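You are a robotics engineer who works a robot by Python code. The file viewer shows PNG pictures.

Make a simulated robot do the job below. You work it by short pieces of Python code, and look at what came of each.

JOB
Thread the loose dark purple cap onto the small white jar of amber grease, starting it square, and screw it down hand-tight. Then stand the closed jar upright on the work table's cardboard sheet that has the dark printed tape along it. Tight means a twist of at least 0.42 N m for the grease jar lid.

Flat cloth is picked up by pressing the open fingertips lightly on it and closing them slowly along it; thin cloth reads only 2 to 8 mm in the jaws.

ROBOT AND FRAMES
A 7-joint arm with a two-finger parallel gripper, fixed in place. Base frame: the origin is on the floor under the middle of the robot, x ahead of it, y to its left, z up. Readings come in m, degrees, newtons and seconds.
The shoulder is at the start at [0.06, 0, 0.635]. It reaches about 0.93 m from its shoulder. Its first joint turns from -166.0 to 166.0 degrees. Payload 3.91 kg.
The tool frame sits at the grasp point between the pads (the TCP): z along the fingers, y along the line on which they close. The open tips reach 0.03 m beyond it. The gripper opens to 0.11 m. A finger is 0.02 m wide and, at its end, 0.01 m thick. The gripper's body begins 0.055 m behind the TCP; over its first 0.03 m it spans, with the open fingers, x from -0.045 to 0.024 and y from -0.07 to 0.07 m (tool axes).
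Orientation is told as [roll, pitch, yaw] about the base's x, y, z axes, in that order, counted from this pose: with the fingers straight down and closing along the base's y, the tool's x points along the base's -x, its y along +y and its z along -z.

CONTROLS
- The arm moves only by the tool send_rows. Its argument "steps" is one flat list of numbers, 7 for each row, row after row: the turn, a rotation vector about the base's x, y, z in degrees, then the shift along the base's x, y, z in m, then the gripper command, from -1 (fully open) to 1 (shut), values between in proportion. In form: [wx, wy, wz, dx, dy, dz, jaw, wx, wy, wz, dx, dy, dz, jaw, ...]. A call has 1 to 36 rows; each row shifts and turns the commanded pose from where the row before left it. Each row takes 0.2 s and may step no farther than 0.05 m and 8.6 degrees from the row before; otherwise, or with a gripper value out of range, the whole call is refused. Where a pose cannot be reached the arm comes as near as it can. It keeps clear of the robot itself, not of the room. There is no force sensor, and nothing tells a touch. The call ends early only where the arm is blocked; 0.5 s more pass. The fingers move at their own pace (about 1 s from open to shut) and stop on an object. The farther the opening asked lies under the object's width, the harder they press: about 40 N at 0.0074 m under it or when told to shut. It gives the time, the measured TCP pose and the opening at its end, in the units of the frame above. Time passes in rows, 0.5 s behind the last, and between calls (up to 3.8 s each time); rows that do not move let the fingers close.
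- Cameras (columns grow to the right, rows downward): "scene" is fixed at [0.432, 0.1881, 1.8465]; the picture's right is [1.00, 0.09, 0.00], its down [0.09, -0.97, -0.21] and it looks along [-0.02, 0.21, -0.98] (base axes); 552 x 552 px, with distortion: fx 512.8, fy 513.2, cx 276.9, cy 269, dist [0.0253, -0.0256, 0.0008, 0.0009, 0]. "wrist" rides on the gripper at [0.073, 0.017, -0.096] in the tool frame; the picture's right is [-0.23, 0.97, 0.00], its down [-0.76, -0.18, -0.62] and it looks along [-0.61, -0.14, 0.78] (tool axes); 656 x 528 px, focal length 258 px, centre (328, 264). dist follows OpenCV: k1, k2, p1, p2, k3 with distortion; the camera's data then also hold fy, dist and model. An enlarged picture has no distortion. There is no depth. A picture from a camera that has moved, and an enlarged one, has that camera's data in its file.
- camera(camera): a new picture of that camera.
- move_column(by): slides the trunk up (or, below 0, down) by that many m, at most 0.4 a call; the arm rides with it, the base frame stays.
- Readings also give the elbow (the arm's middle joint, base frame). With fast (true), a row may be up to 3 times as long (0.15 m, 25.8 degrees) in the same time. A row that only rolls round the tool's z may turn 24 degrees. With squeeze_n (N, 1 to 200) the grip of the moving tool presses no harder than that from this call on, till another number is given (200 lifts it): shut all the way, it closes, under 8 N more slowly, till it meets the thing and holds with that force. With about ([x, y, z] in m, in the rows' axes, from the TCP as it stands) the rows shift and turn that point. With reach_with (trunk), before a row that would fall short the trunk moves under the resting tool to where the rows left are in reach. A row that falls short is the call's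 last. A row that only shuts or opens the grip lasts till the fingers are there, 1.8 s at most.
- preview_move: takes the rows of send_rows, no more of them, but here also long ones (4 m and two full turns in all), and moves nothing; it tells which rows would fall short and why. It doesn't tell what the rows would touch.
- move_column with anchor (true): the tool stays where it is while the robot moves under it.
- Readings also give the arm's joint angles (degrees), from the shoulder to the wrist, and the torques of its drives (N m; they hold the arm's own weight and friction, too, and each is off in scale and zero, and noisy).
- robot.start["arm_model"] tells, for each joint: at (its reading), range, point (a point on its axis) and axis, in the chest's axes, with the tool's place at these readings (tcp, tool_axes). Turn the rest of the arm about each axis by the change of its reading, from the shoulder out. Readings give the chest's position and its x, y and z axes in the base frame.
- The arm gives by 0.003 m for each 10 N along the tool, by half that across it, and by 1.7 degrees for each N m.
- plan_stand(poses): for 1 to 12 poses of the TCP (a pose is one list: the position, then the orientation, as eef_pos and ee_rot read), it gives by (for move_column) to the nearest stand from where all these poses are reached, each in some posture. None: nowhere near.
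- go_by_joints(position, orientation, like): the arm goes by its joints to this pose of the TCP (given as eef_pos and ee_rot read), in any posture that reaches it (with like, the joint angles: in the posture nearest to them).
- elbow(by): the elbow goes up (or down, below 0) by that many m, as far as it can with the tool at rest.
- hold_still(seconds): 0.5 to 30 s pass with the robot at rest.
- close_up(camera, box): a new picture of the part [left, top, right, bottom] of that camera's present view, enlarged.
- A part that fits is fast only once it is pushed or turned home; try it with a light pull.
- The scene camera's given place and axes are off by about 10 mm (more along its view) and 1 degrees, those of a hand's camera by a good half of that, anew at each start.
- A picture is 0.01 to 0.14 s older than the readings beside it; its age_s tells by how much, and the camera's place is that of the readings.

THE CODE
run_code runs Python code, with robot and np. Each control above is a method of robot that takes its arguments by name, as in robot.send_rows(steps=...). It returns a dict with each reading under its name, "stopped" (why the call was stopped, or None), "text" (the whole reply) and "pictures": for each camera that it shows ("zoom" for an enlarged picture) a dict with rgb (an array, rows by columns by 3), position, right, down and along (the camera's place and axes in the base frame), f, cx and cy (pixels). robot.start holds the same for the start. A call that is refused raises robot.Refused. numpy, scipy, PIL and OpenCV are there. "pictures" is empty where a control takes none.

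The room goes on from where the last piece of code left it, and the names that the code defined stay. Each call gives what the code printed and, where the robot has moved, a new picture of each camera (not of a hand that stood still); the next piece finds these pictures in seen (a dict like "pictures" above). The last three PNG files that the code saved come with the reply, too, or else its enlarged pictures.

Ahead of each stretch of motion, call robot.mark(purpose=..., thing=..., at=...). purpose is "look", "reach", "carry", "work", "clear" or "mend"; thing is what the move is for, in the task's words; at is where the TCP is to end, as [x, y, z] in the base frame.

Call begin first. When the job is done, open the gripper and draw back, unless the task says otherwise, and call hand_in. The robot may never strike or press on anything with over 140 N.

Request:
begin()

```text
The code runs in /workdir/runs/start0.
clock: 0.0
eef_pos: [-0.047, 0.4056, 0.9357]
ee_rot: [0.1, -0.1, -0.1]
width: 0.1101
joint angles: [-77.0, 11.3, 36.6, 62.1, -7.2, 108.5, 110.8]
joint torques: [0.55, -12.49, 1.35, -7.3, 0.14, -0.15, 0.06]
elbow: [0.0632, 0.1054, 0.9952]
trunk travel left (down, up): [-0.19, 0.0]
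chest position: [0.0005, 0.0026, 0.6347]
chest axes: [[1.0, 0.0, 0.0008], [0.0, 1.0, -0.0031], [-0.0008, 0.0031, 1.0]]
at 0 s; pictures: scene, wrist
```

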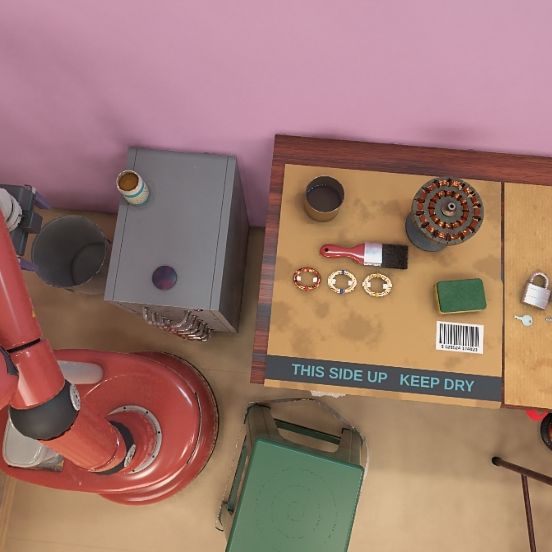

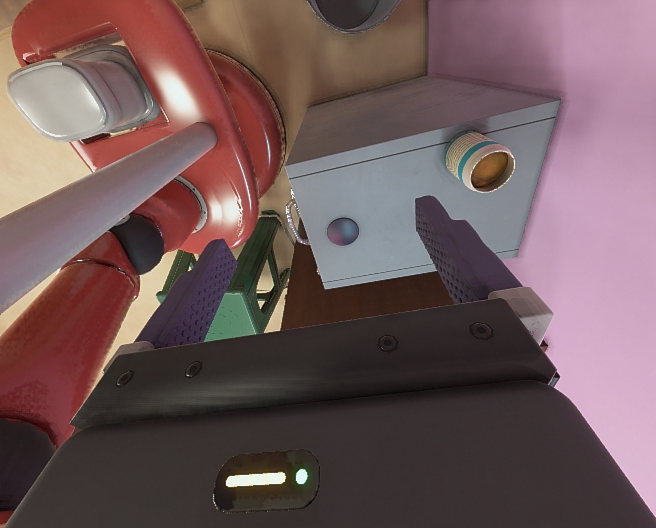

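```python
import json
s=robot.start
for k,v in s.items():
    if k!='pictures': print(k, v)
for c,p in s['pictures'].items():
    print(c,{k:(v if k!='rgb' else v.shape) for k,v in p.items()})
from PIL import Image
r=robot.close_up(camera='scene',box=[95,140,215,260]); z1=r['pictures']['zoom']
print({k:(v if k!='rgb' else v.shape) for k,v in z1.items()})
Image.fromarray(z1['rgb']).save('a.png')
r=robot.close_up(camera='scene',box=[120,230,210,320]); z2=r['pictures']['zoom']
Image.fromarray(z2['rgb']).save('b.png')
r=robot.close_up(camera='wrist',box=[420,100,540,220]); z3=r['pictures']['zoom']
Image.fromarray(z3['rgb']).save('c.png')
```

```text
stopped None
text clock: 0.0
eef_pos: [-0.047, 0.4056, 0.9357]
ee_rot: [0.1, -0.1, -0.1]
width: 0.1101
joint angles: [-77.0, 11.3, 36.6, 62.1, -7.2, 108.5, 110.8]
joint torques: [0.55, -12.49, 1.35, -7.3, 0.14, -0.15, 0.06]
elbow: [0.0632, 0.1054, 0.9952]
trunk travel left (down, up): [-0.19, 0.0]
chest position: [0.0005, 0.0026, 0.6347]
chest axes: [[1.0, 0.0, 0.0008], [0.0, 1.0, -0.0031], [-0.0008, 0.0031, 1.0]]
clock 0.0
eef_pos [-0.047, 0.4056, 0.9357]
ee_rot [0.1, -0.1, -0.1]
width 0.1101
joint angles [-77.0, 11.3, 36.6, 62.1, -7.2, 108.5, 110.8]
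joint torques [0.55, -12.49, 1.35, -7.3, 0.14, -0.15, 0.06]
elbow [0.0632, 0.1054, 0.9952]
trunk travel left (down, up) [-0.19, 0.0]
chest position [0.0005, 0.0026, 0.6347]
chest axes [[1.0, 0.0, 0.0008], [0.0, 1.0, -0.0031], [-0.0008, 0.0031, 1.0]]
arm_model {'at': [-77.0, 11.32, 36.62, 62.09, -7.15, 108.53, 110.79], 'range': [[-164.0, 164.0], [-84.0, 118.0], [-147.0, 147.0], [2.0, 147.0], [-164.0, 164.0], [-115.0, 115.0], [-172.0, 172.0]], 'point': [[0.0604, -0.0015, -0.1673], [0.0605, -0.002, 0.0002], [0.0655, 0.0191, 0.1104], [0.0619, 0.1027, 0.3616], [0.0335, 0.1909, 0.433], [-0.0456, 0.3988, 0.5089], [-0.0456, 0.3992, 0.4389]], 'axis': [[-0.0008, 0.0031, -1.0], [-0.9744, 0.2249, 0.0015], [0.0449, 0.1882, 0.9811], [-0.9135, -0.3897, 0.1166], [-0.3363, 0.8847, 0.3228], [-0.9349, -0.3549, -0.0013], [-0.0007, 0.0054, -1.0]], 'slides': [False, False, False, False, False, False, False], 'tcp': [-0.0457, 0.3999, 0.3039], 'tool_axes': [[-1.0, 0.0001, 0.0007], [0.0001, 1.0, 0.0054], [-0.0007, 0.0054, -1.0]]}
scene {'position': array([0.432 , 0.1881, 1.8465]), 'right': array([0.9959, 0.0902, 0.    ]), 'down': array([ 0.0881, -0.9736, -0.2106]), 'along': array([-0.019 ,  0.2097, -0.9776]), 'f': 512.8, 'cx': 276.9, 'cy': 269.0, 'fy': 513.2, 'dist': array([ 0.0253, -0.0256,  0.0008,  0.0009,  0.    ]), 'model': 'radial', 'age_s': 0.074, 'rgb': (552, 552, 3)}
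wrist {'position': array([-0.1202,  0.4252,  1.0322]), 'right': array([ 0.2267,  0.9739, -0.001 ]), 'down': array([ 0.7603, -0.1763,  0.6251]), 'along': array([ 0.6087, -0.1424, -0.7805]), 'f': 258.1, 'cx': 328.0, 'cy': 264.0, 'age_s': 0.066, 'rgb': (528, 656, 3)}
{'position': array([0.432 , 0.1881, 1.8465]), 'right': array([0.9959, 0.0902, 0.    ]), 'down': array([ 0.0881, -0.9736, -0.2106]), 'along': array([-0.019 ,  0.2097, -0.9776]), 'f': 2363.6, 'cx': 837.0, 'cy': 593.5, 'age_s': 0.074, 'rgb': (552, 552, 3)}
at 0 s; pictures: a.png, b.png, c.png
```

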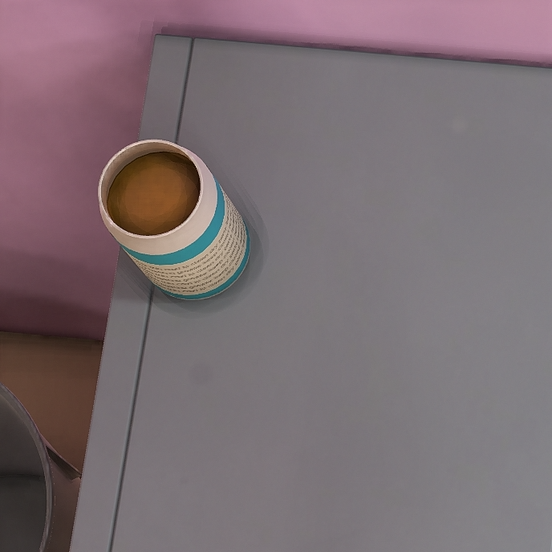

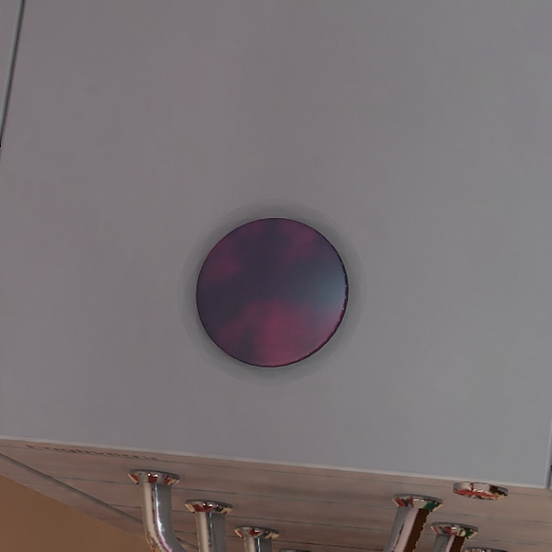

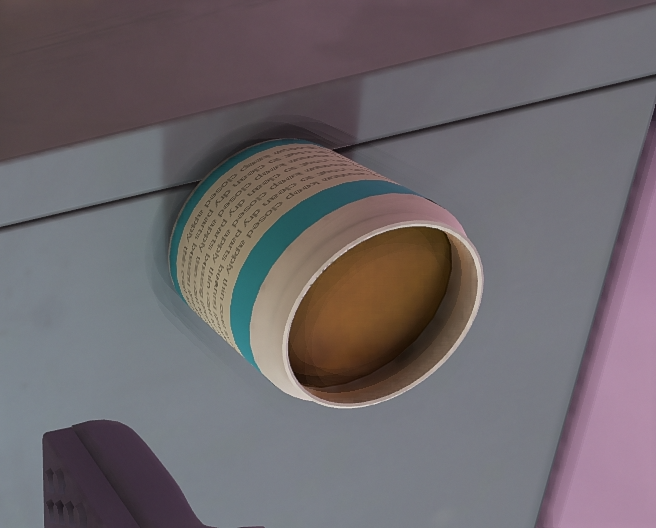

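```python
r=robot.close_up(camera='scene',box=[240,120,552,432]); z4=r['pictures']['zoom']
Image.fromarray(z4['rgb']).resize((1104,1104),Image.LANCZOS).save('a.png')
r=robot.close_up(camera='wrist',box=[300,190,400,270]); z5=r['pictures']['zoom']
Image.fromarray(z5['rgb']).save('b.png')
r=robot.close_up(camera='scene',box=[0,100,300,400]); z6=r['pictures']['zoom']
Image.fromarray(z6['rgb']).resize((1104,1104),Image.LANCZOS).save('c.png')
for z in (z2,z3,z4,z5,z6): print({k:(v if k!='rgb' else v.shape) for k,v in z.items()})
```

```text
{'position': array([0.432 , 0.1881, 1.8465]), 'right': array([0.9959, 0.0902, 0.    ]), 'down': array([ 0.0881, -0.9736, -0.2106]), 'along': array([-0.019 ,  0.2097, -0.9776]), 'f': 3150.7, 'cx': 962.9, 'cy': 239.2, 'age_s': 0.074, 'rgb': (552, 552, 3)}
{'position': array([-0.1202,  0.4252,  1.0322]), 'right': array([ 0.2267,  0.9739, -0.001 ]), 'down': array([ 0.7603, -0.1763,  0.6251]), 'along': array([ 0.6087, -0.1424, -0.7805]), 'f': 1135.8, 'cx': -340.8, 'cy': 721.6, 'age_s': 0.066, 'rgb': (528, 656, 3)}
{'position': array([0.432 , 0.1881, 1.8465]), 'right': array([0.9959, 0.0902, 0.    ]), 'down': array([ 0.0881, -0.9736, -0.2106]), 'along': array([-0.019 ,  0.2097, -0.9776]), 'f': 909.9, 'cx': 66.2, 'cy': 263.8, 'age_s': 0.074, 'rgb': (552, 552, 3)}
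{'position': array([-0.1202,  0.4252,  1.0322]), 'right': array([ 0.2267,  0.9739, -0.001 ]), 'down': array([ 0.7603, -0.1763,  0.6251]), 'along': array([ 0.6087, -0.1424, -0.7805]), 'f': 1693.4, 'cx': 183.7, 'cy': 487.0, 'age_s': 0.066, 'rgb': (528, 656, 3)}
{'position': array([0.432 , 0.1881, 1.8465]), 'right': array([0.9959, 0.0902, 0.    ]), 'down': array([ 0.0881, -0.9736, -0.2106]), 'along': array([-0.019 ,  0.2097, -0.9776]), 'f': 946.1, 'cx': 509.1, 'cy': 311.0, 'age_s': 0.074, 'rgb': (552, 552, 3)}
at 0 s; pictures: a.png, b.png, c.png
```

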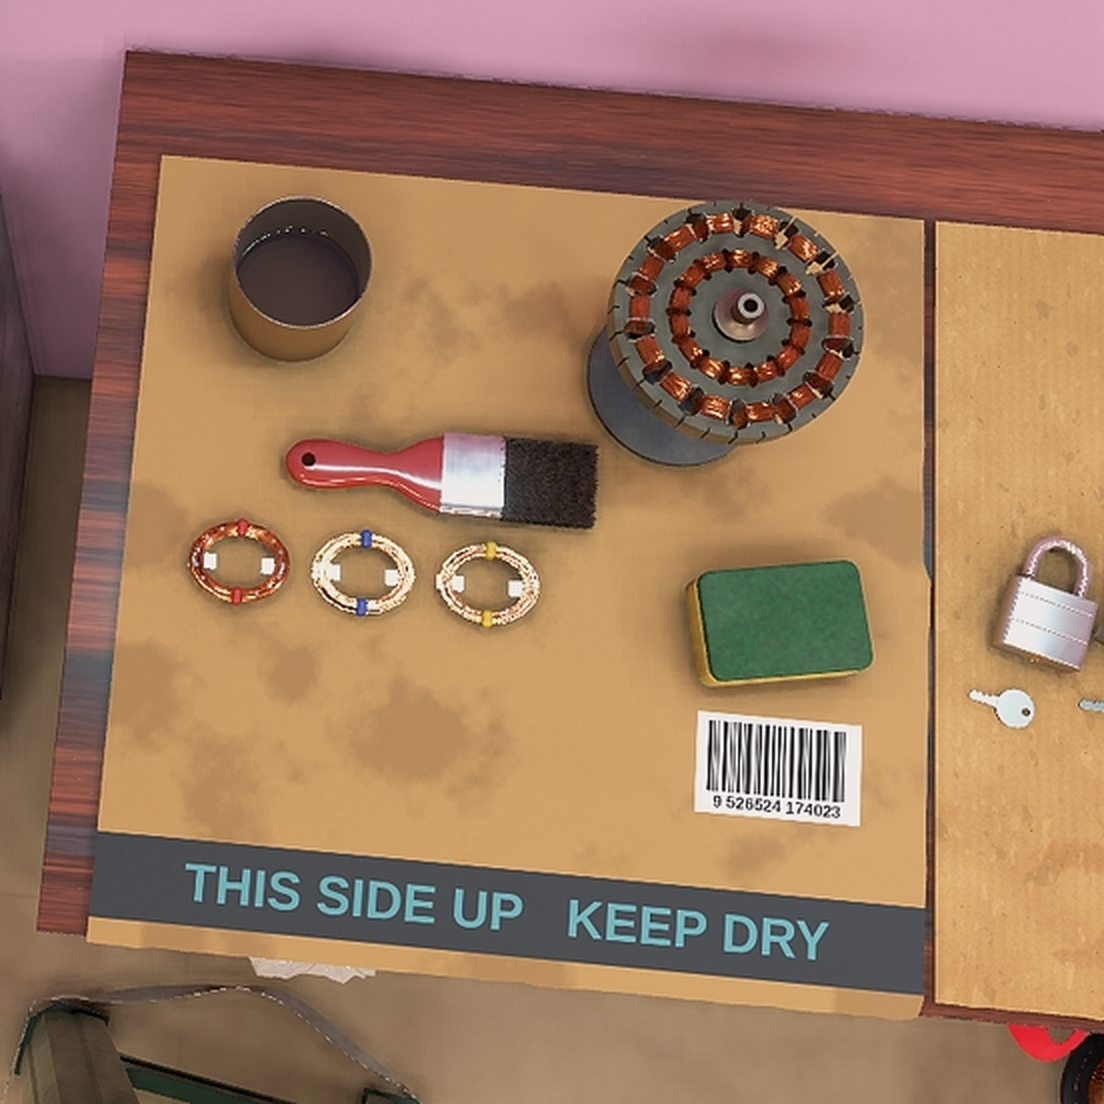

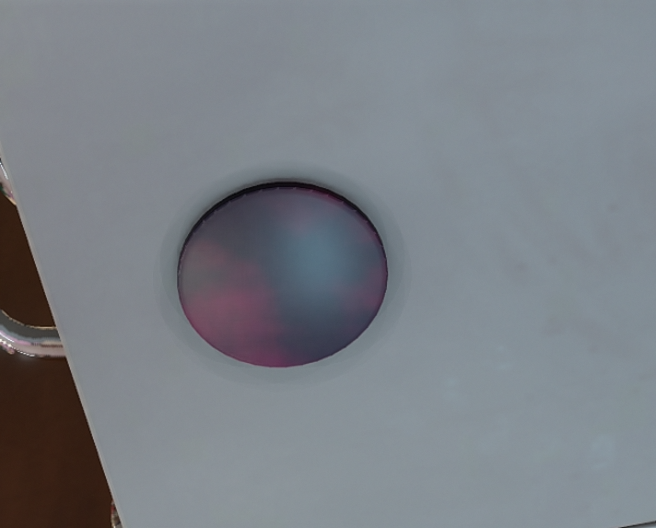

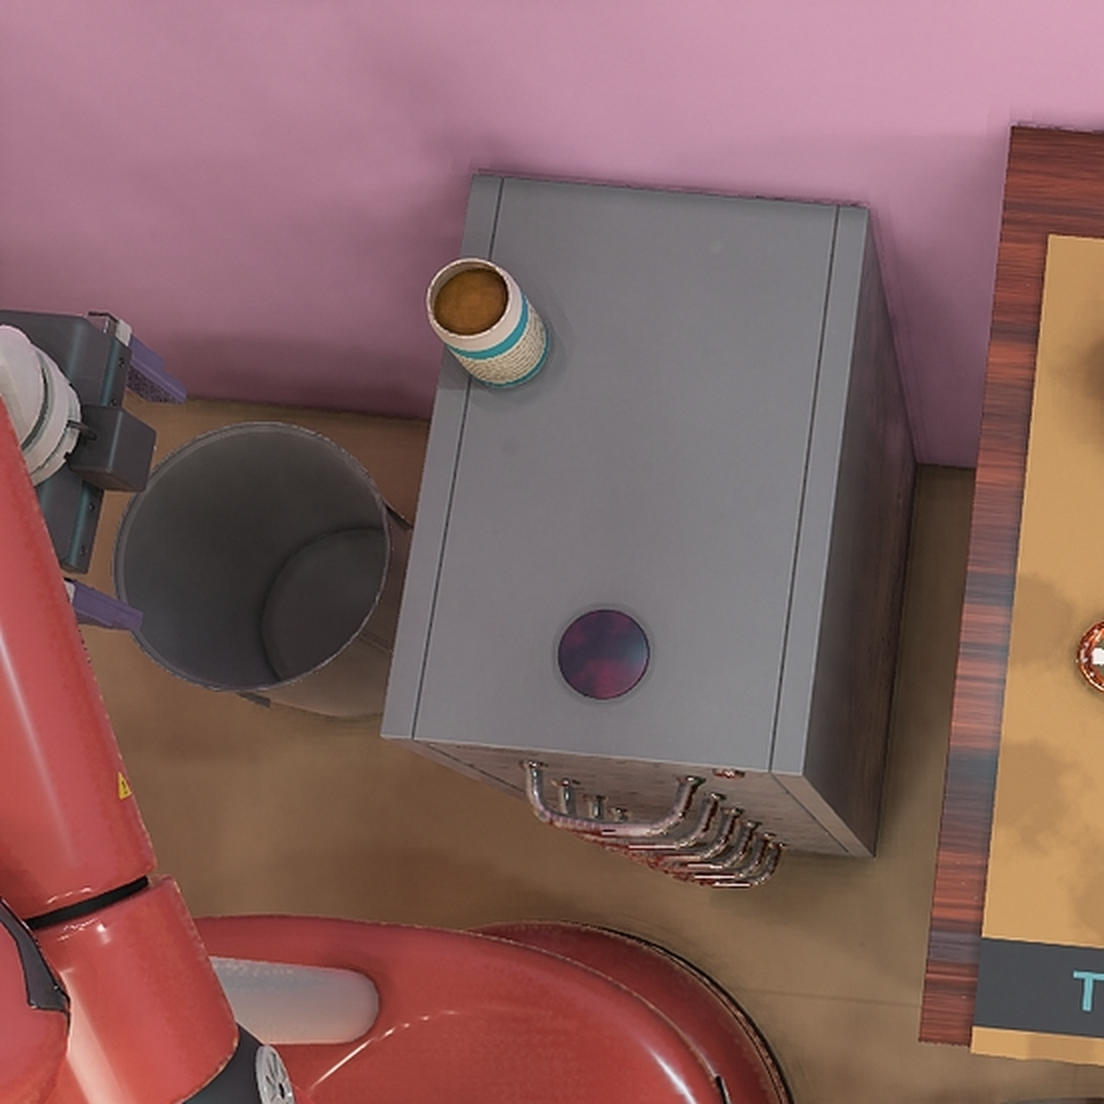

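```python
import cv2
from scipy.spatial.transform import Rotation as Rot
from scipy.optimize import least_squares
def ray(p,u,v):
    if 'dist' in p and p.get('dist') is not None:
        K=np.array([[p['f'],0,p['cx']],[0,p.get('fy',p['f']),p['cy']],[0,0,1]])
        x,y=cv2.undistortPoints(np.array([[[u,v]]],float),K,np.array(p['dist'],float))[0,0]
    else:
        x,y=(u-p['cx'])/p['f'],(v-p['cy'])/p['f']
    d=np.array(p['along'])+x*np.array(p['right'])+y*np.array(p['down'])
    return np.array(p['position']),d/np.linalg.norm(d)
def tri(*rs):
    A=np.zeros((3,3));b=np.zeros(3)
    for o,d in rs:
        M=np.eye(3)-np.outer(d,d);A+=M;b+=M@o
    X=np.linalg.solve(A,b)
    return X,[round(float(np.linalg.norm(np.cross(X-o,d))),4) for o,d in rs]
def onz(p,u,v,z):
    o,d=ray(p,u,v);return o+d*(z-o[2])/d[2]
def proj(p,X):
    X=np.atleast_2d(X)-np.array(p['position'])
    x=X@np.array(p['right']);y=X@np.array(p['down']);z=X@np.array(p['along'])
    return np.stack([p['cx']+p['f']*x/z,p['cy']+p['f']*y/z],1)
np.set_printoptions(precision=4,suppress=True)
S=s['pictures']['scene'];W=s['pictures']['wrist']
print('cap',tri(ray(z2,271,292),ray(z5,283,277)))
print('jar rim',tri(ray(z1,150,188),ray(z3,383,314)))
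print('corner near-left',tri(ray(z6,383/2,737/2),ray(W,286,166)))
print('corner far-left',tri(ray(z6,473/2,175/2),ray(W,560,99)))
print('corner near-right',tri(ray(z6,803/2,775/2),ray(W,325,289)))
print('corner far-right',tri(ray(z6,868/2,208/2),ray(W,518,257)))
print('floor', onz(z6,875/2,856/2,0), onz(z6,917/2,464/2,0))
```

```text
cap (array([0.1353, 0.3998, 0.6198]), [0.0054, 0.0054])
jar rim (array([0.0391, 0.6102, 0.6988]), [0.0049, 0.0049])
corner near-left (array([-0.0024,  0.3336,  0.6164]), [0.0045, 0.0045])
corner far-left (array([-0.003 ,  0.7371,  0.6044]), [0.0048, 0.0048])
corner near-right (array([0.2753, 0.3319, 0.6157]), [0.0059, 0.0059])
corner far-right (array([0.2776, 0.7346, 0.6123]), [0.0039, 0.0039])
floor [0.2784 0.3398 0.    ] [0.2789 0.7385 0.    ]
at 0 s; pictures: none, as the robot has not moved
```

```python
r=robot.close_up(camera='wrist',box=[320,212,368,252]); z7=r['pictures']['zoom']
def boost(a,g=0.6): return (255*(a/255.)**g).astype(np.uint8)
Image.fromarray(boost(z7['rgb'])).save('a.png')
r=robot.close_up(camera='scene',box=[145,258,185,298]); z8=r['pictures']['zoom']
Image.fromarray(boost(z8['rgb'])).save('b.png')
r=robot.close_up(camera='scene',box=[108,163,158,213]); z9=r['pictures']['zoom']
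Image.fromarray(z9['rgb']).save('c.png')
for z in (z7,z8,z9): print({k:(v if k!='rgb' else v.shape) for k,v in z.items()})
r=robot.preview_move(steps=[0,0,135,0.18,0,-0.2,-1, 0,0,135,-0.095,0.21,0.03,-1])
print(r['text'])
```

```text
{'position': array([-0.1202,  0.4252,  1.0322]), 'right': array([ 0.2267,  0.9739, -0.001 ]), 'down': array([ 0.7603, -0.1763,  0.6251]), 'along': array([ 0.6087, -0.1424, -0.7805]), 'f': 3407.4, 'cx': 116.8, 'cy': 686.4, 'age_s': 0.066, 'rgb': (528, 656, 3)}
{'position': array([0.432 , 0.1881, 1.8465]), 'right': array([0.9959, 0.0902, 0.    ]), 'down': array([ 0.0881, -0.9736, -0.2106]), 'along': array([-0.019 ,  0.2097, -0.9776]), 'f': 7090.8, 'cx': 1822.5, 'cy': 151.8, 'age_s': 0.074, 'rgb': (552, 552, 3)}
{'position': array([0.432 , 0.1881, 1.8465]), 'right': array([0.9959, 0.0902, 0.    ]), 'down': array([ 0.0881, -0.9736, -0.2106]), 'along': array([-0.019 ,  0.2097, -0.9776]), 'f': 5670.3, 'cx': 1864.8, 'cy': 1170.1, 'age_s': 0.074, 'rgb': (552, 552, 3)}
every row is in reach
at 0 s; pictures: scene, wrist, a.png, b.png, c.png
```

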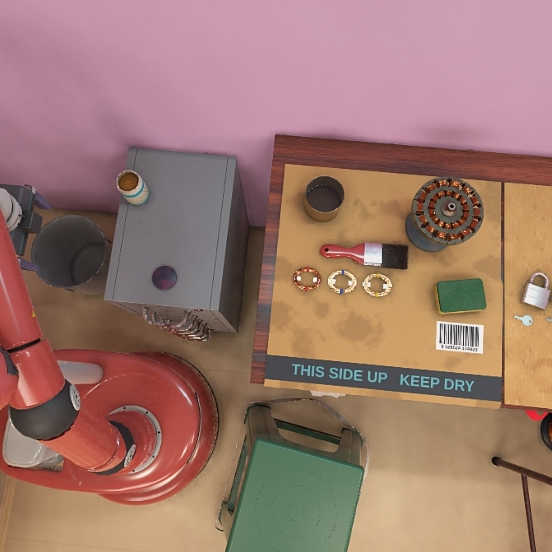

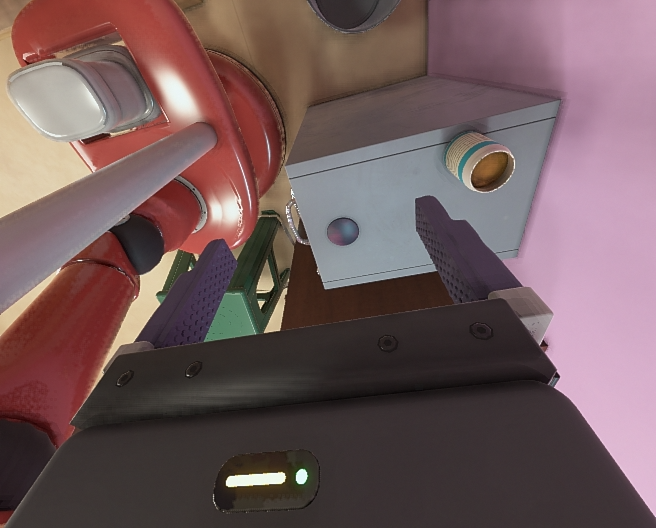

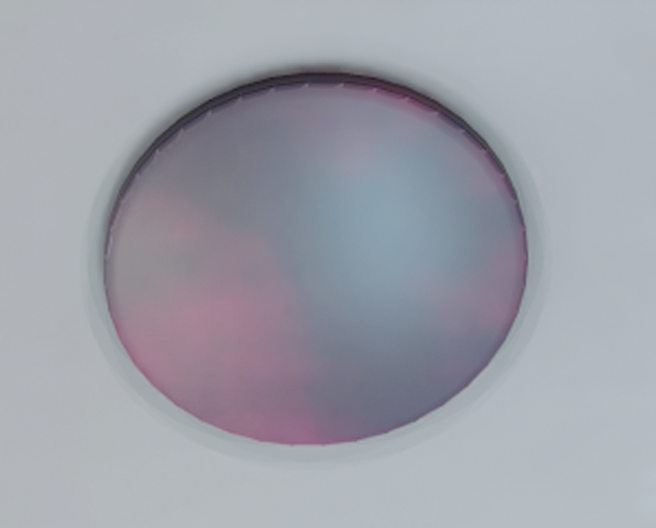

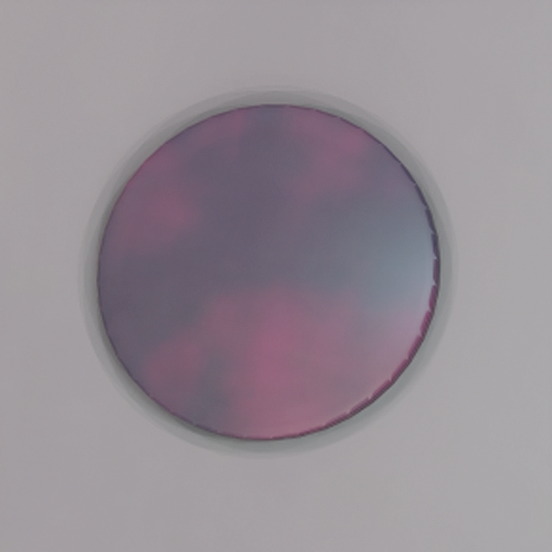

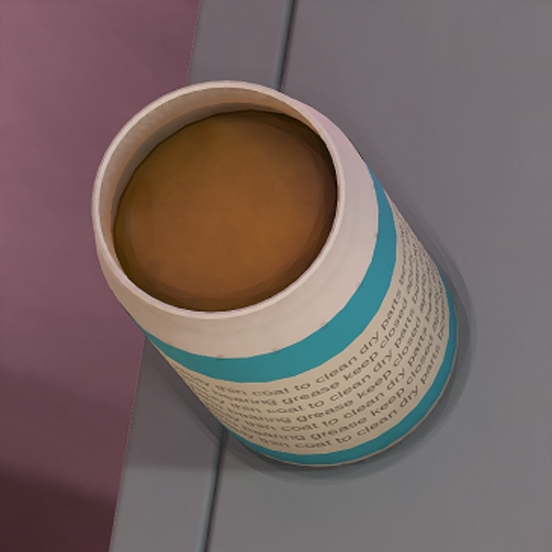

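```python
AM=s['arm_model']
q0=np.array(AM['at']);PT=np.array(AM['point']);AX=np.array(AM['axis']);AX=AX/np.linalg.norm(AX,axis=1)[:,None]
def fk(q,rd=s):
    R=np.eye(3);t=np.zeros(3);pts=[];axs=[]
    for i in range(7):
        p=R@PT[i]+t;a=R@AX[i];pts.append(p);axs.append(a)
        Ri=Rot.from_rotvec(a*np.radians(q[i]-q0[i])).as_matrix()
        R=Ri@R;t=Ri@(t-p)+p
    C=np.array(rd['chest axes']).T;c=np.array(rd['chest position'])
    P=C@(R@np.array(AM['tcp'])+t)+c
    Rt=C@R@np.array(AM['tool_axes']).T
    pts=np.array(pts)@C.T+c;axs=np.array(axs)@C.T
    J=np.vstack([np.cross(axs,P-pts).T,axs.T])
    return P,Rt,J,pts
R0=np.diag([-1.,1,-1])
def Rof(rpy): return Rot.from_euler('xyz',rpy,degrees=True).as_matrix()@R0
def sim(q,P1,yaw0,yaw1,n=60):
    q=np.array(q,float);P0=fk(q)[0]
    for k in range(1,n+1):
        Pt=P0+(np.array(P1)-P0)*k/n;Rt=Rof([0,0,yaw0+(yaw1-yaw0)*k/n])
        for it in range(3):
            P,R,J,_=fk(q)
            e=np.r_[Pt-P,Rot.from_matrix(Rt@R.T).as_rotvec()]
            q+=np.degrees(np.linalg.pinv(J)@e)
    return q
print(fk(q0)[:2])
qa=sim(q0,[0.135,0.40,0.645],0,180);print(qa,fk(qa)[3])
qb=sim(qa,[0.04,0.61,0.73],180,270);print(qb,fk(qb)[3])
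qc=sim(qb,[0.04,0.61,0.73],270,-40);print(qc)
for z in (0.70,0.75,0.8):
  print(z,onz(z4,300/2,700/2,z),onz(z4,550/2,750/2,z), onz(z4,38/2,930/2,z), onz(z4,127/2,50/2,z))
print(robot.plan_stand(poses=[[0.135,0.40,0.64,0,0,180],[0.04,0.61,0.73,0,0,-90],[0.55,0.28,0.87,0,0,0]])['text'])
```

```text
(array([-0.0454,  0.4034,  0.9373]), array([[-1.    ,  0.0001,  0.0001],
       [ 0.0001,  1.    ,  0.0023],
       [-0.0001,  0.0023, -1.    ]]))
[-47.6317  10.0744  35.3846 113.3852  -6.8195  58.557  -93.8317] [[0.061  0.0006 0.4675]
 [0.061  0.0006 0.635 ]
 [0.0742 0.0151 0.7455]
 [0.1094 0.0864 0.9981]
 [0.1216 0.1999 0.9726]
 [0.1349 0.4    0.85  ]
 [0.135  0.4    0.78  ]]
[ -71.2532   44.8869   48.2767   52.4704  -31.8424   93.3927 -162.3806] [[0.061  0.0006 0.4675]
 [0.061  0.0006 0.635 ]
 [0.0864 0.0756 0.7146]
 [0.1247 0.2769 0.8823]
 [0.1111 0.3864 0.9211]
 [0.04   0.61   0.935 ]
 [0.04   0.61   0.865 ]]
[-96.1511  38.855   -8.8462  52.448    5.5403  89.0398 129.1484]
0.7 [0.5252 0.3327 0.7   ] [0.6837 0.3154 0.7   ] [0.3747 0.1766 0.7   ] [0.376  0.7661 0.7   ]
0.75 [0.5211 0.3263 0.75  ] [0.6728 0.3099 0.75  ] [0.3772 0.1771 0.75  ] [0.3784 0.7409 0.75  ]
0.8 [0.517 0.32  0.8  ] [0.6618 0.3043 0.8   ] [0.3797 0.1776 0.8   ] [0.3809 0.7156 0.8   ]
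by: None
at 0 s; pictures: scene, wrist
```

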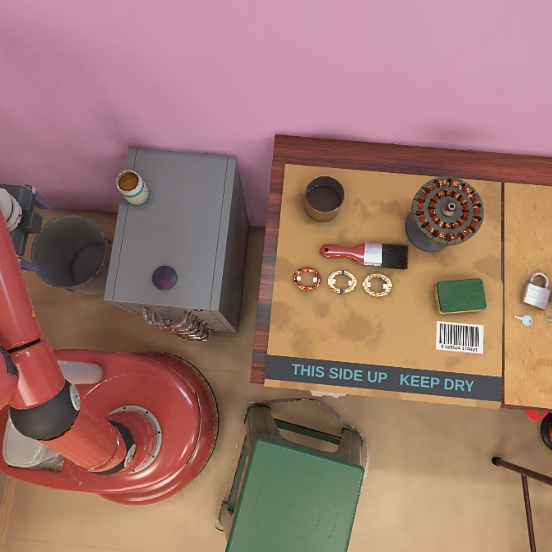

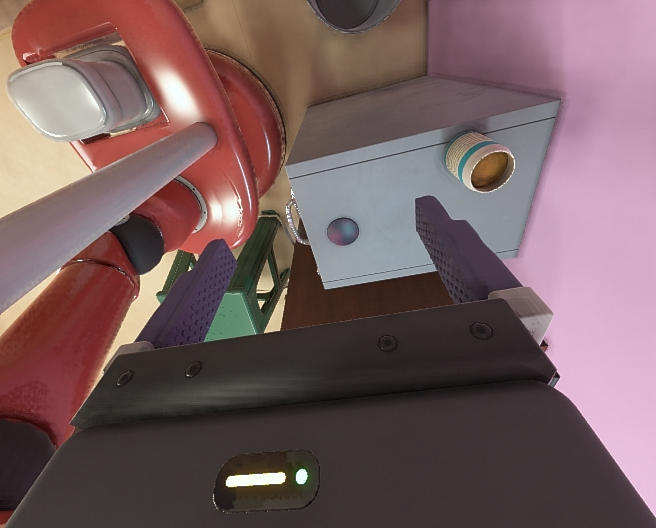

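```python
print(robot.plan_stand(poses=[[0.135,0.40,0.64,0,0,180],[0.04,0.61,0.73,0,0,-90]])['text'])
for P in ([0.55,0.28,0.87],[0.50,0.28,0.87],[0.47,0.28,0.87],[0.47,0.28,0.90],[0.45,0.28,0.90],[0.45,0.26,0.92],[0.50,0.28,0.90]):
    print(P,robot.plan_stand(poses=[P+[0,0,-40]])['text'], sim(qc,P,-40,-40))
for z in (0.75,):
    for nm,(u,v) in dict(ring1=(240,603),ring2=(362,617),ring3=(488,628),sheetL=(100,830),sheetLB=(88,940),sheetL2=(122,560),tapeR=(500,868)).items():
        print(nm,onz(z4,u/2,v/2,z))
```

```text
by: 0.0
[0.55, 0.28, 0.87] by: None [-36.3687  38.1361 -21.0993  30.4637  13.9483 112.7015  64.9598]
[0.5, 0.28, 0.87] by: 0.0 [-45.2862  26.2296 -23.8633  51.5721  10.6192 103.9434  66.2276]
[0.47, 0.28, 0.87] by: 0.0 [-50.019   21.0115 -24.9643  59.6632   8.8709 101.0125  68.2362]
[0.47, 0.28, 0.9] by: 0.0 [-48.0009  23.2277 -24.4706  50.9259   9.8658 107.4953  68.2966]
[0.45, 0.28, 0.9] by: 0.0 [-51.3421  19.753  -25.1429  56.2018   8.5777 105.6266  69.8348]
[0.45, 0.26, 0.92] by: 0.0 [-49.9937  19.2516 -26.5775  53.4851   8.9762 108.9555  67.648 ]
[0.5, 0.28, 0.9] by: None [-42.7146  29.2912 -23.1076  40.9138  11.9028 111.3724  66.6933]
ring1 [0.4804 0.3823 0.75  ]
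ring2 [0.5552 0.3804 0.75  ]
ring3 [0.632  0.3805 0.75  ]
sheetL [0.4081 0.2382 0.75  ]
sheetLB [0.407  0.1741 0.75  ]
sheetL2 [0.4062 0.4025 0.75  ]
tapeR [0.6462 0.2375 0.75  ]
at 0 s; pictures: scene, wrist
```

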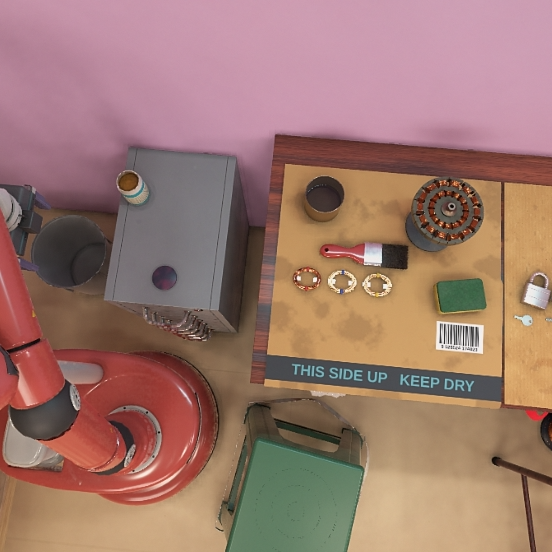

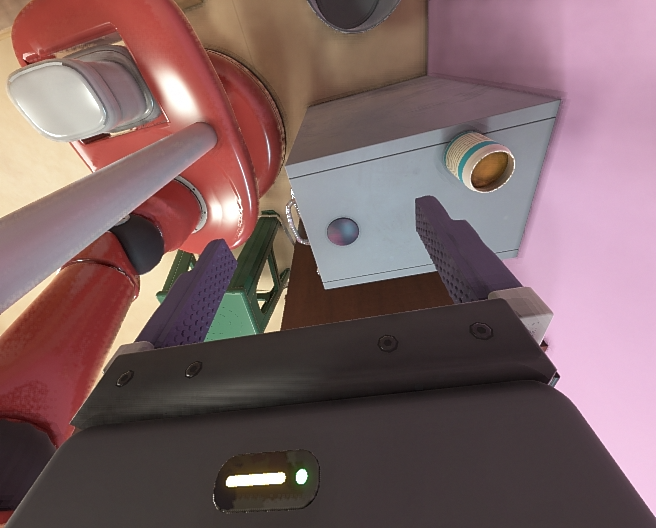

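```python
cmd={'p':np.array(s['eef_pos'],float),'R':Rof(s['ee_rot']),'yaw':-0.1,'jaw':-1.0}
LOG=[s]
def jaw_of(w): return float(np.clip(1-2*w/0.11,-1,1))
def show(r):
    for k in ('clock','eef_pos','ee_rot','width','joint angles','joint torques','stopped'): print(' ',k,r.get(k))
    print('  cmd',cmd['p'],round(cmd['yaw'],2),' meas-cmd mm',np.round(1000*(np.array(r['eef_pos'])-cmd['p']),1),'rot err',np.round(np.degrees(Rot.from_matrix(Rof(r['ee_rot'])@cmd['R'].T).as_rotvec()),2))
def ease(n,a=0.25):
    t=(np.arange(n)+0.5)/n
    v=np.minimum(1,np.minimum(t,1-t)/a) if a>0 else np.ones(n)
    return np.cumsum(v)/v.sum()
def send(poses,**kw):
    # poses: list of (p, yaw, jaw[, roll, pitch])
    rows=[];p=cmd['p'].copy();R=cmd['R'].copy()
    for q in poses:
        rp=q[3:] if len(q)>3 else (0,0)
        Rn=Rot.from_euler('xy',rp,degrees=True).as_matrix()@Rof([0,0,q[1]])
        rows+=list(np.degrees(Rot.from_matrix(Rn@R.T).as_rotvec()))+list(np.array(q[0])-p)+[q[2]]
        p=np.array(q[0],float);R=Rn
    r=robot.send_rows(steps=[float(x) for x in rows],**kw)
    cmd.update(p=p,R=R,yaw=poses[-1][1],jaw=poses[-1][2])
    LOG.append(r);show(r);return r
def line(P,yaw,jaw,n,a=0.25):
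    p0,y0,j0=cmd['p'].copy(),cmd['yaw'],cmd['jaw']
    return [(p0+(np.array(P)-p0)*u,y0+(yaw-y0)*u,j0+(jaw-j0)*u) for u in ease(n,a)]
robot.mark(purpose='reach',thing='dark purple cap',at=[0.135,0.398,0.645])
p0=cmd['p'].copy();P1=np.array([0.135,0.399,0.695])
poses=[]
for u in ease(26,0.15):
    uxy=1-(1-u)**1.6
    p=p0+(P1-p0)*np.array([uxy,uxy,u])
    poses.append((p,-0.1+170.1*u,-1+(jaw_of(0.086)+1)*min(1,u*1.5)))
r=send(poses);print(r['text'])
```

```text
clock 6.4
  eef_pos [0.1352, 0.3976, 0.694]
  ee_rot [0.0, 0.0, 170.1]
  width 0.0864
  joint angles [-47.1, 6.0, 34.5, 108.7, -3.6, 66.2, -87.3]
  joint torques [0.89, -11.31, 0.78, -8.64, 0.23, -0.06, 0.03]
  stopped None
  cmd [0.135 0.399 0.695] 170.0  meas-cmd mm [ 0.2 -1.4 -1. ] rot err [0.  0.  0.1]
clock: 6.4
eef_pos: [0.1352, 0.3976, 0.694]
ee_rot: [0.0, 0.0, 170.1]
width: 0.0864
joint angles: [-47.1, 6.0, 34.5, 108.7, -3.6, 66.2, -87.3]
joint torques: [0.89, -11.31, 0.78, -8.64, 0.23, -0.06, 0.03]
elbow: [0.0916, 0.0656, 1.0032]
joints allow a turn about the tool's z of: [260.0, -140.0]
trunk travel left (down, up): [-0.19, 0.0]
chest position: [0.001, 0.0025, 0.6347]
chest axes: [[1.0, 0.0, 0.0], [0.0, 1.0, -0.003], [0.0, 0.003, 1.0]]
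at 6 s; pictures: scene, wrist
```

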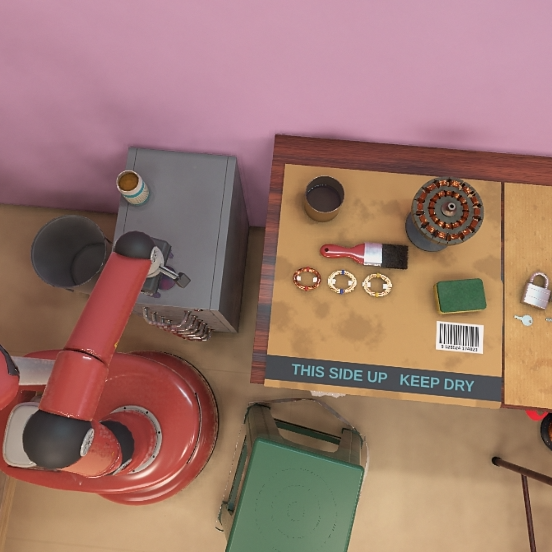

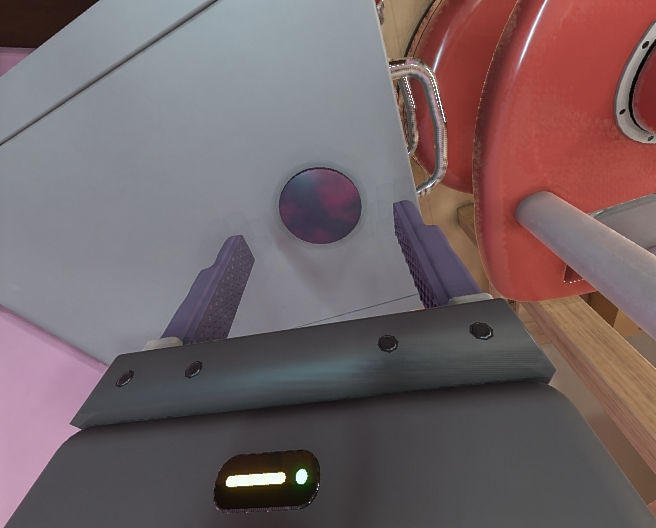

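```python
rd1=r;W1=seen['wrist']
def info(z): print({k:(v if k!='rgb' else v.shape) for k,v in z.items()})
info(W1)
def zoom(cam,box,fn=None,g=1.0):
    z=robot.close_up(camera=cam,box=[int(b) for b in box])['pictures']['zoom']
    if fn: Image.fromarray(boost(z['rgb'],g)).save(fn)
    return z
w1a=zoom('wrist',[262,158,380,253],'a.png',0.7)
w1b=zoom('wrist',[190,150,450,340],'b.png',0.7)
s1a=zoom('scene',[105,220,205,320],'c.png',0.8)
for z in (w1a,w1b,s1a): info(z)
print(tri(ray(W1,320,205.5),ray(z5,283,277)))
```

```text
{'position': array([0.2035, 0.3703, 0.7903]), 'right': array([-0.391 , -0.9204,  0.002 ]), 'down': array([-0.7191,  0.3068,  0.6236]), 'along': array([-0.5746,  0.2424, -0.7818]), 'f': 258.1, 'cx': 328.0, 'cy': 264.0, 'age_s': 0.089, 'rgb': (528, 656, 3)}
{'position': array([0.2035, 0.3703, 0.7903]), 'right': array([-0.391 , -0.9204,  0.002 ]), 'down': array([-0.7191,  0.3068,  0.6236]), 'along': array([-0.5746,  0.2424, -0.7818]), 'f': 1434.7, 'cx': 366.9, 'cy': 589.1, 'age_s': 0.089, 'rgb': (528, 656, 3)}
{'position': array([0.2035, 0.3703, 0.7903]), 'right': array([-0.391 , -0.9204,  0.002 ]), 'down': array([-0.7191,  0.3068,  0.6236]), 'along': array([-0.5746,  0.2424, -0.7818]), 'f': 651.3, 'cx': 348.2, 'cy': 311.9, 'age_s': 0.089, 'rgb': (528, 656, 3)}
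{'position': array([0.432 , 0.1881, 1.8465]), 'right': array([0.9959, 0.0902, 0.    ]), 'down': array([ 0.0881, -0.9736, -0.2106]), 'along': array([-0.019 ,  0.2097, -0.9776]), 'f': 2835.2, 'cx': 949.1, 'cy': 270.4, 'age_s': 0.064, 'rgb': (552, 552, 3)}
(array([0.1313, 0.4006, 0.6263]), [0.0056, 0.0056])
at 6 s; pictures: a.png, b.png, c.png
```

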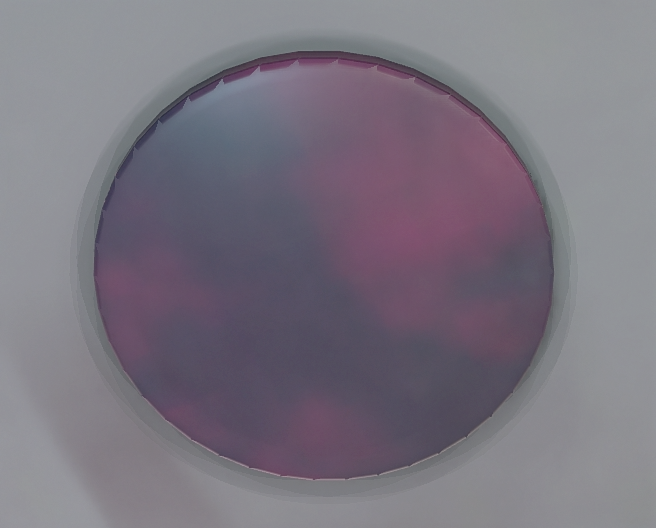

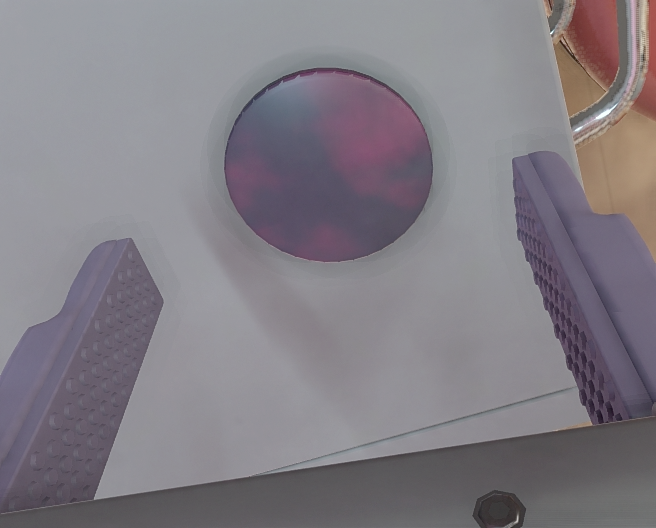

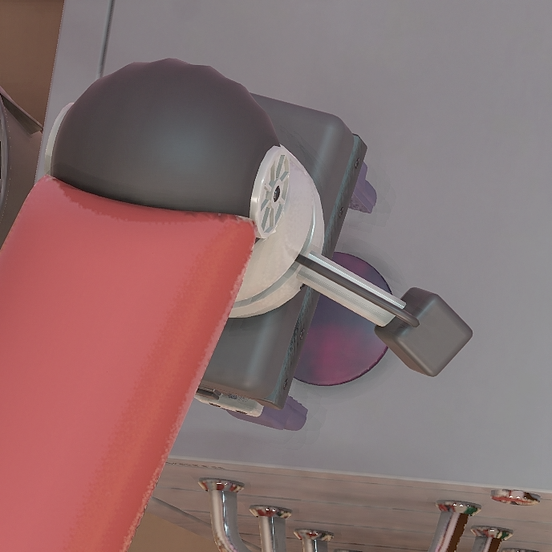

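```python
w1l=zoom('wrist',[205,222,280,282],'a.png',0.7)
w1r=zoom('wrist',[370,190,445,250],'b.png',0.7)
def tool(rd): return np.array(rd['eef_pos']),Rof(rd['ee_rot'])
P,R=tool(rd1)
for z,sg in ((w1l,-1),(w1r,1)):
    pts=np.array([[x,sg*rd1['width']/2,0.03] for x in (0.01,-0.01)])
    print(proj(z,P+pts@R.T))
for rd,Wp in ((s,W),(rd1,W1)):
    P,R=tool(rd)
    print(R.T@(Wp['position']-P), R.T@Wp['right'],R.T@Wp['down'],R.T@Wp['along'])
Image.fromarray(W1['rgb']).resize((1312,1056),Image.LANCZOS).save('c.png')
```

```text
[[404.0133  38.4464]
 [521.4936 283.3765]]
[[333.5626  25.1822]
 [345.5078 315.2327]]
[ 0.0731  0.0196 -0.0966] [-0.225   0.9743  0.0031] [-0.7617 -0.1739 -0.6241] [-0.6076 -0.1427  0.7813]
[ 0.072   0.0152 -0.0963] [-0.2269  0.9739 -0.002 ] [-0.7611 -0.1786 -0.6236] [-0.6077 -0.14    0.7818]
at 6 s; pictures: a.png, b.png, c.png
```

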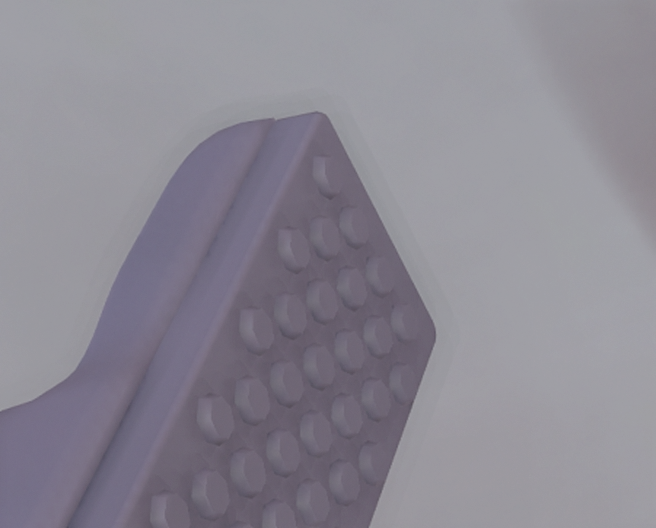

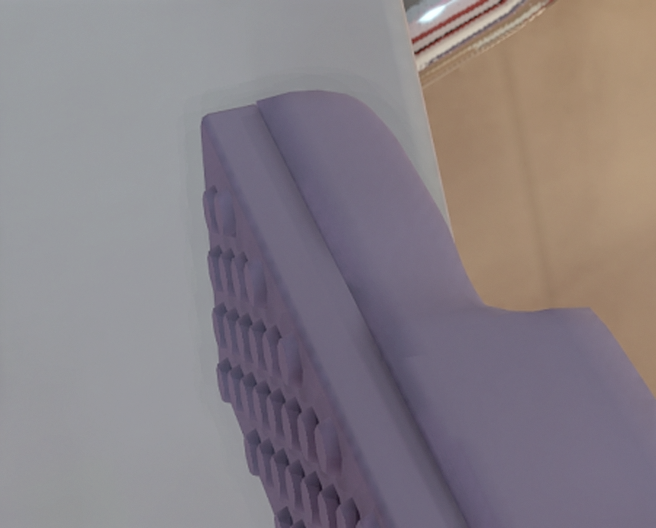

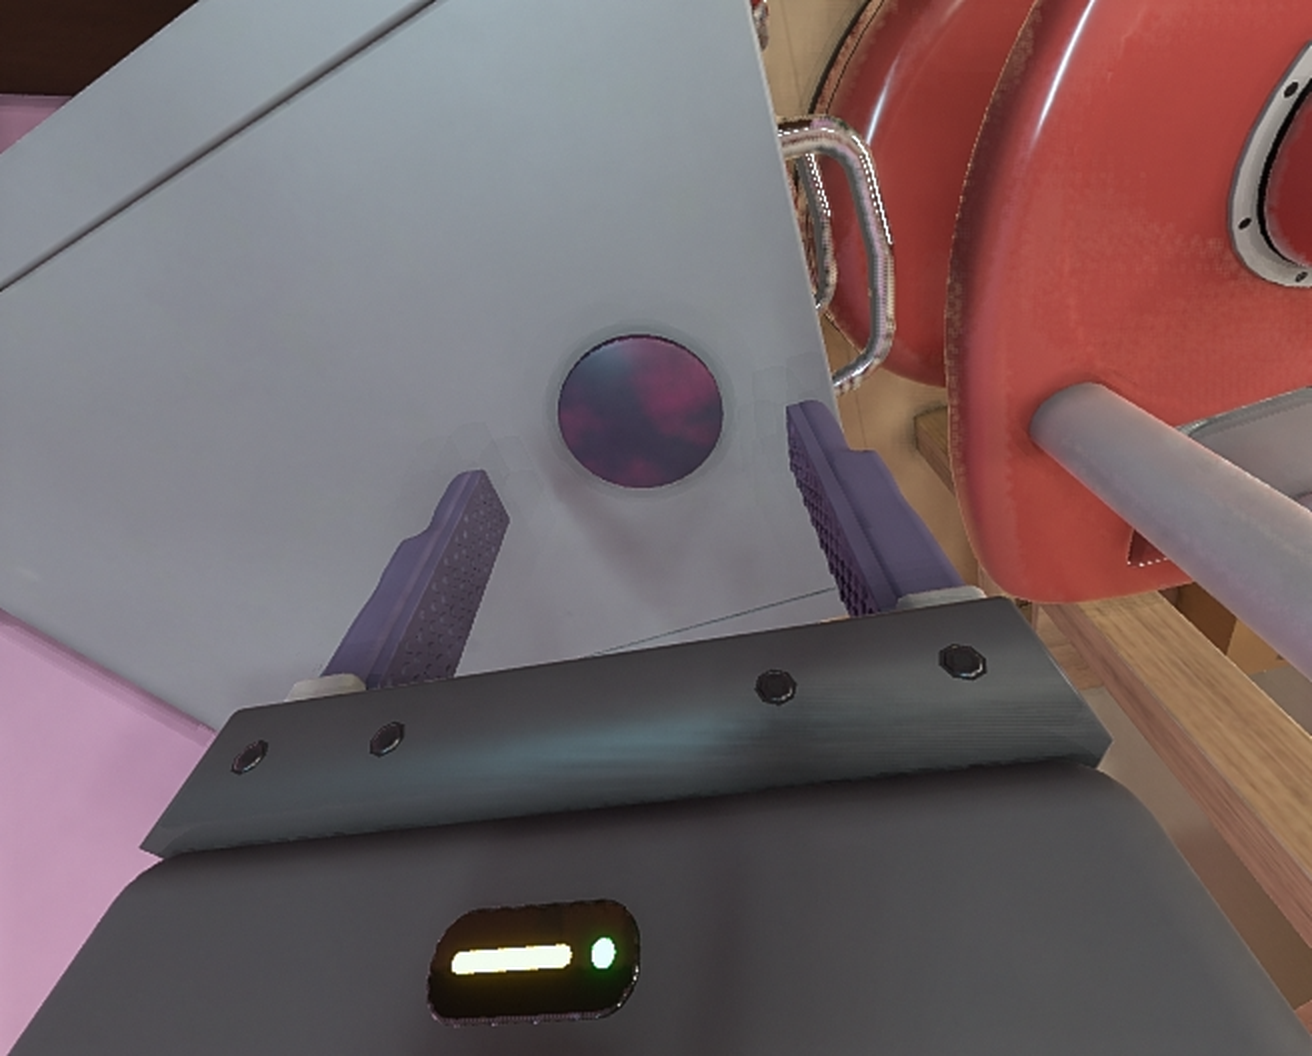

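```python
from scipy.ndimage import map_coordinates, gaussian_filter
def samp(img,pts):
    return np.stack([map_coordinates(img[...,c],[pts[:,1],pts[:,0]],order=1,mode='nearest') for c in range(3)],1)
def edge_at(img,p,n,w,mode='edge',step=0.1):
    t=np.arange(-w,w+1e-6,step);pts=p+t[:,None]*n
    tn=np.array([-n[1],n[0]])
    v=sum(samp(img,pts+k*tn) for k in (-1,0,1))/3
    if mode=='edge': g=np.linalg.norm(np.gradient(v,axis=0),axis=1)
    else: g=-v.sum(1);g=g-g.min()
    i=np.argmax(g);m=(g>0.6*g[i])&(abs(t-t[i])<1.5)
    return p+n*np.average(t[m],weights=g[m]-0.6*g[i]+1e-9)
def prep(p,sg=0.7): return gaussian_filter(p['rgb'].astype(float),(sg,sg,0))
def line_pts(p,a,b,w=3,mode='edge',n=12):
    img=prep(p);a=np.array(a,float);b=np.array(b,float);d=(b-a)/np.linalg.norm(b-a);nn=np.array([-d[1],d[0]])
    return np.array([edge_at(img,a+(b-a)*u,nn,w,mode) for u in np.linspace(0.06,0.94,n)])+0.5
def ell_pts(p,c,ax,ang=0,w=8,n=48,sg=1.0,rng=(0,360)):
    img=prep(p,sg);out=[];Rm=Rot.from_euler('z',ang,degrees=True).as_matrix()[:2,:2]
    for t in np.radians(np.linspace(rng[0],rng[1],n,endpoint=False)):
        q=np.array(c)+Rm@np.array([ax[0]*np.cos(t),ax[1]*np.sin(t)]);nn=Rm@np.array([np.cos(t)/ax[0],np.sin(t)/ax[1]]);nn/=np.linalg.norm(nn)
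        out.append(edge_at(img,q,nn,w))
    return np.array(out)+0.5
def draw(p,ptsl,fn,k=2,g=0.8):
    im=cv2.resize(boost(p['rgb'],g),None,fx=k,fy=k,interpolation=cv2.INTER_CUBIC)
    for i,pts in enumerate(ptsl):
        for u,v in pts: cv2.circle(im,(int(u*k),int(v*k)),2,[(255,0,0),(0,255,0),(255,255,0),(0,255,255)][i%4],-1)
    if fn: Image.fromarray(im).save(fn)
    return im
LN=[] # (view, pic, name, pts)
for nm,a,b,m in [('y0',(286,166),(324,288),'edge'),('x0',(287,166),(445,127),'edge'),('x0',(490,116),(559,99),'edge'),('y1',(560,100),(519,256),'edge'),('x1',(326,289),(432,272),'edge'),('g0',(291,178),(440,143),'dark'),('g0',(500,130),(555,117),'dark'),('g1',(324,281),(430,264),'dark')]:
    LN.append((0,W,nm,line_pts(W,a,b,2.5,m)))
for nm,a,b,m in [('x1',(0,77),(98,0),'edge'),('g1',(0,145),(218,0),'dark'),('y0',(376,0),(414,192),'edge'),('y1',(0,304),(105,364),'edge'),('g0',(302,326),(413,295),'dark')]:
    LN.append((1,W1,nm,line_pts(W1,a,b,2.5,m)))
for nm,a,b,m in [('y0',(383,737),(803,775),'edge'),('x0',(383,737),(440,378),'edge'),('x1',(803,775),(868,208),'edge'),('g0',(413,738),(468,385),'dark'),('g1',(771,772),(838,206),'dark'),('y1',(473,175),(868,208),'edge')]:
    LN.append(('s',z6,nm,line_pts(z6,np.array(a)/2,np.array(b)/2,2,m)))
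draw(W,[l[3] for l in LN if l[0]==0],'a.png');draw(W1,[l[3] for l in LN if l[0]==1],'b.png')
CAP=[(0,z7,ell_pts(z7,(316,258),(212,187),0,10)),(1,w1a,ell_pts(w1a,(324,265),(229,215),0,8)),('s',z8,ell_pts(z8,(269,272),(171,168),0,8))]
ims=[draw(c[1],[c[2]],None,1)[:528,:552] for c in CAP]
cr=cv2.resize(W['rgb'][185:275,200:440],None,fx=6.9,fy=6.9,interpolation=cv2.INTER_CUBIC)
top=np.hstack(ims);Image.fromarray(np.vstack([top,boost(cr[:,:1656],0.7)])).save('c.png')
```

```text
at 6 s; pictures: a.png, b.png, c.png
```

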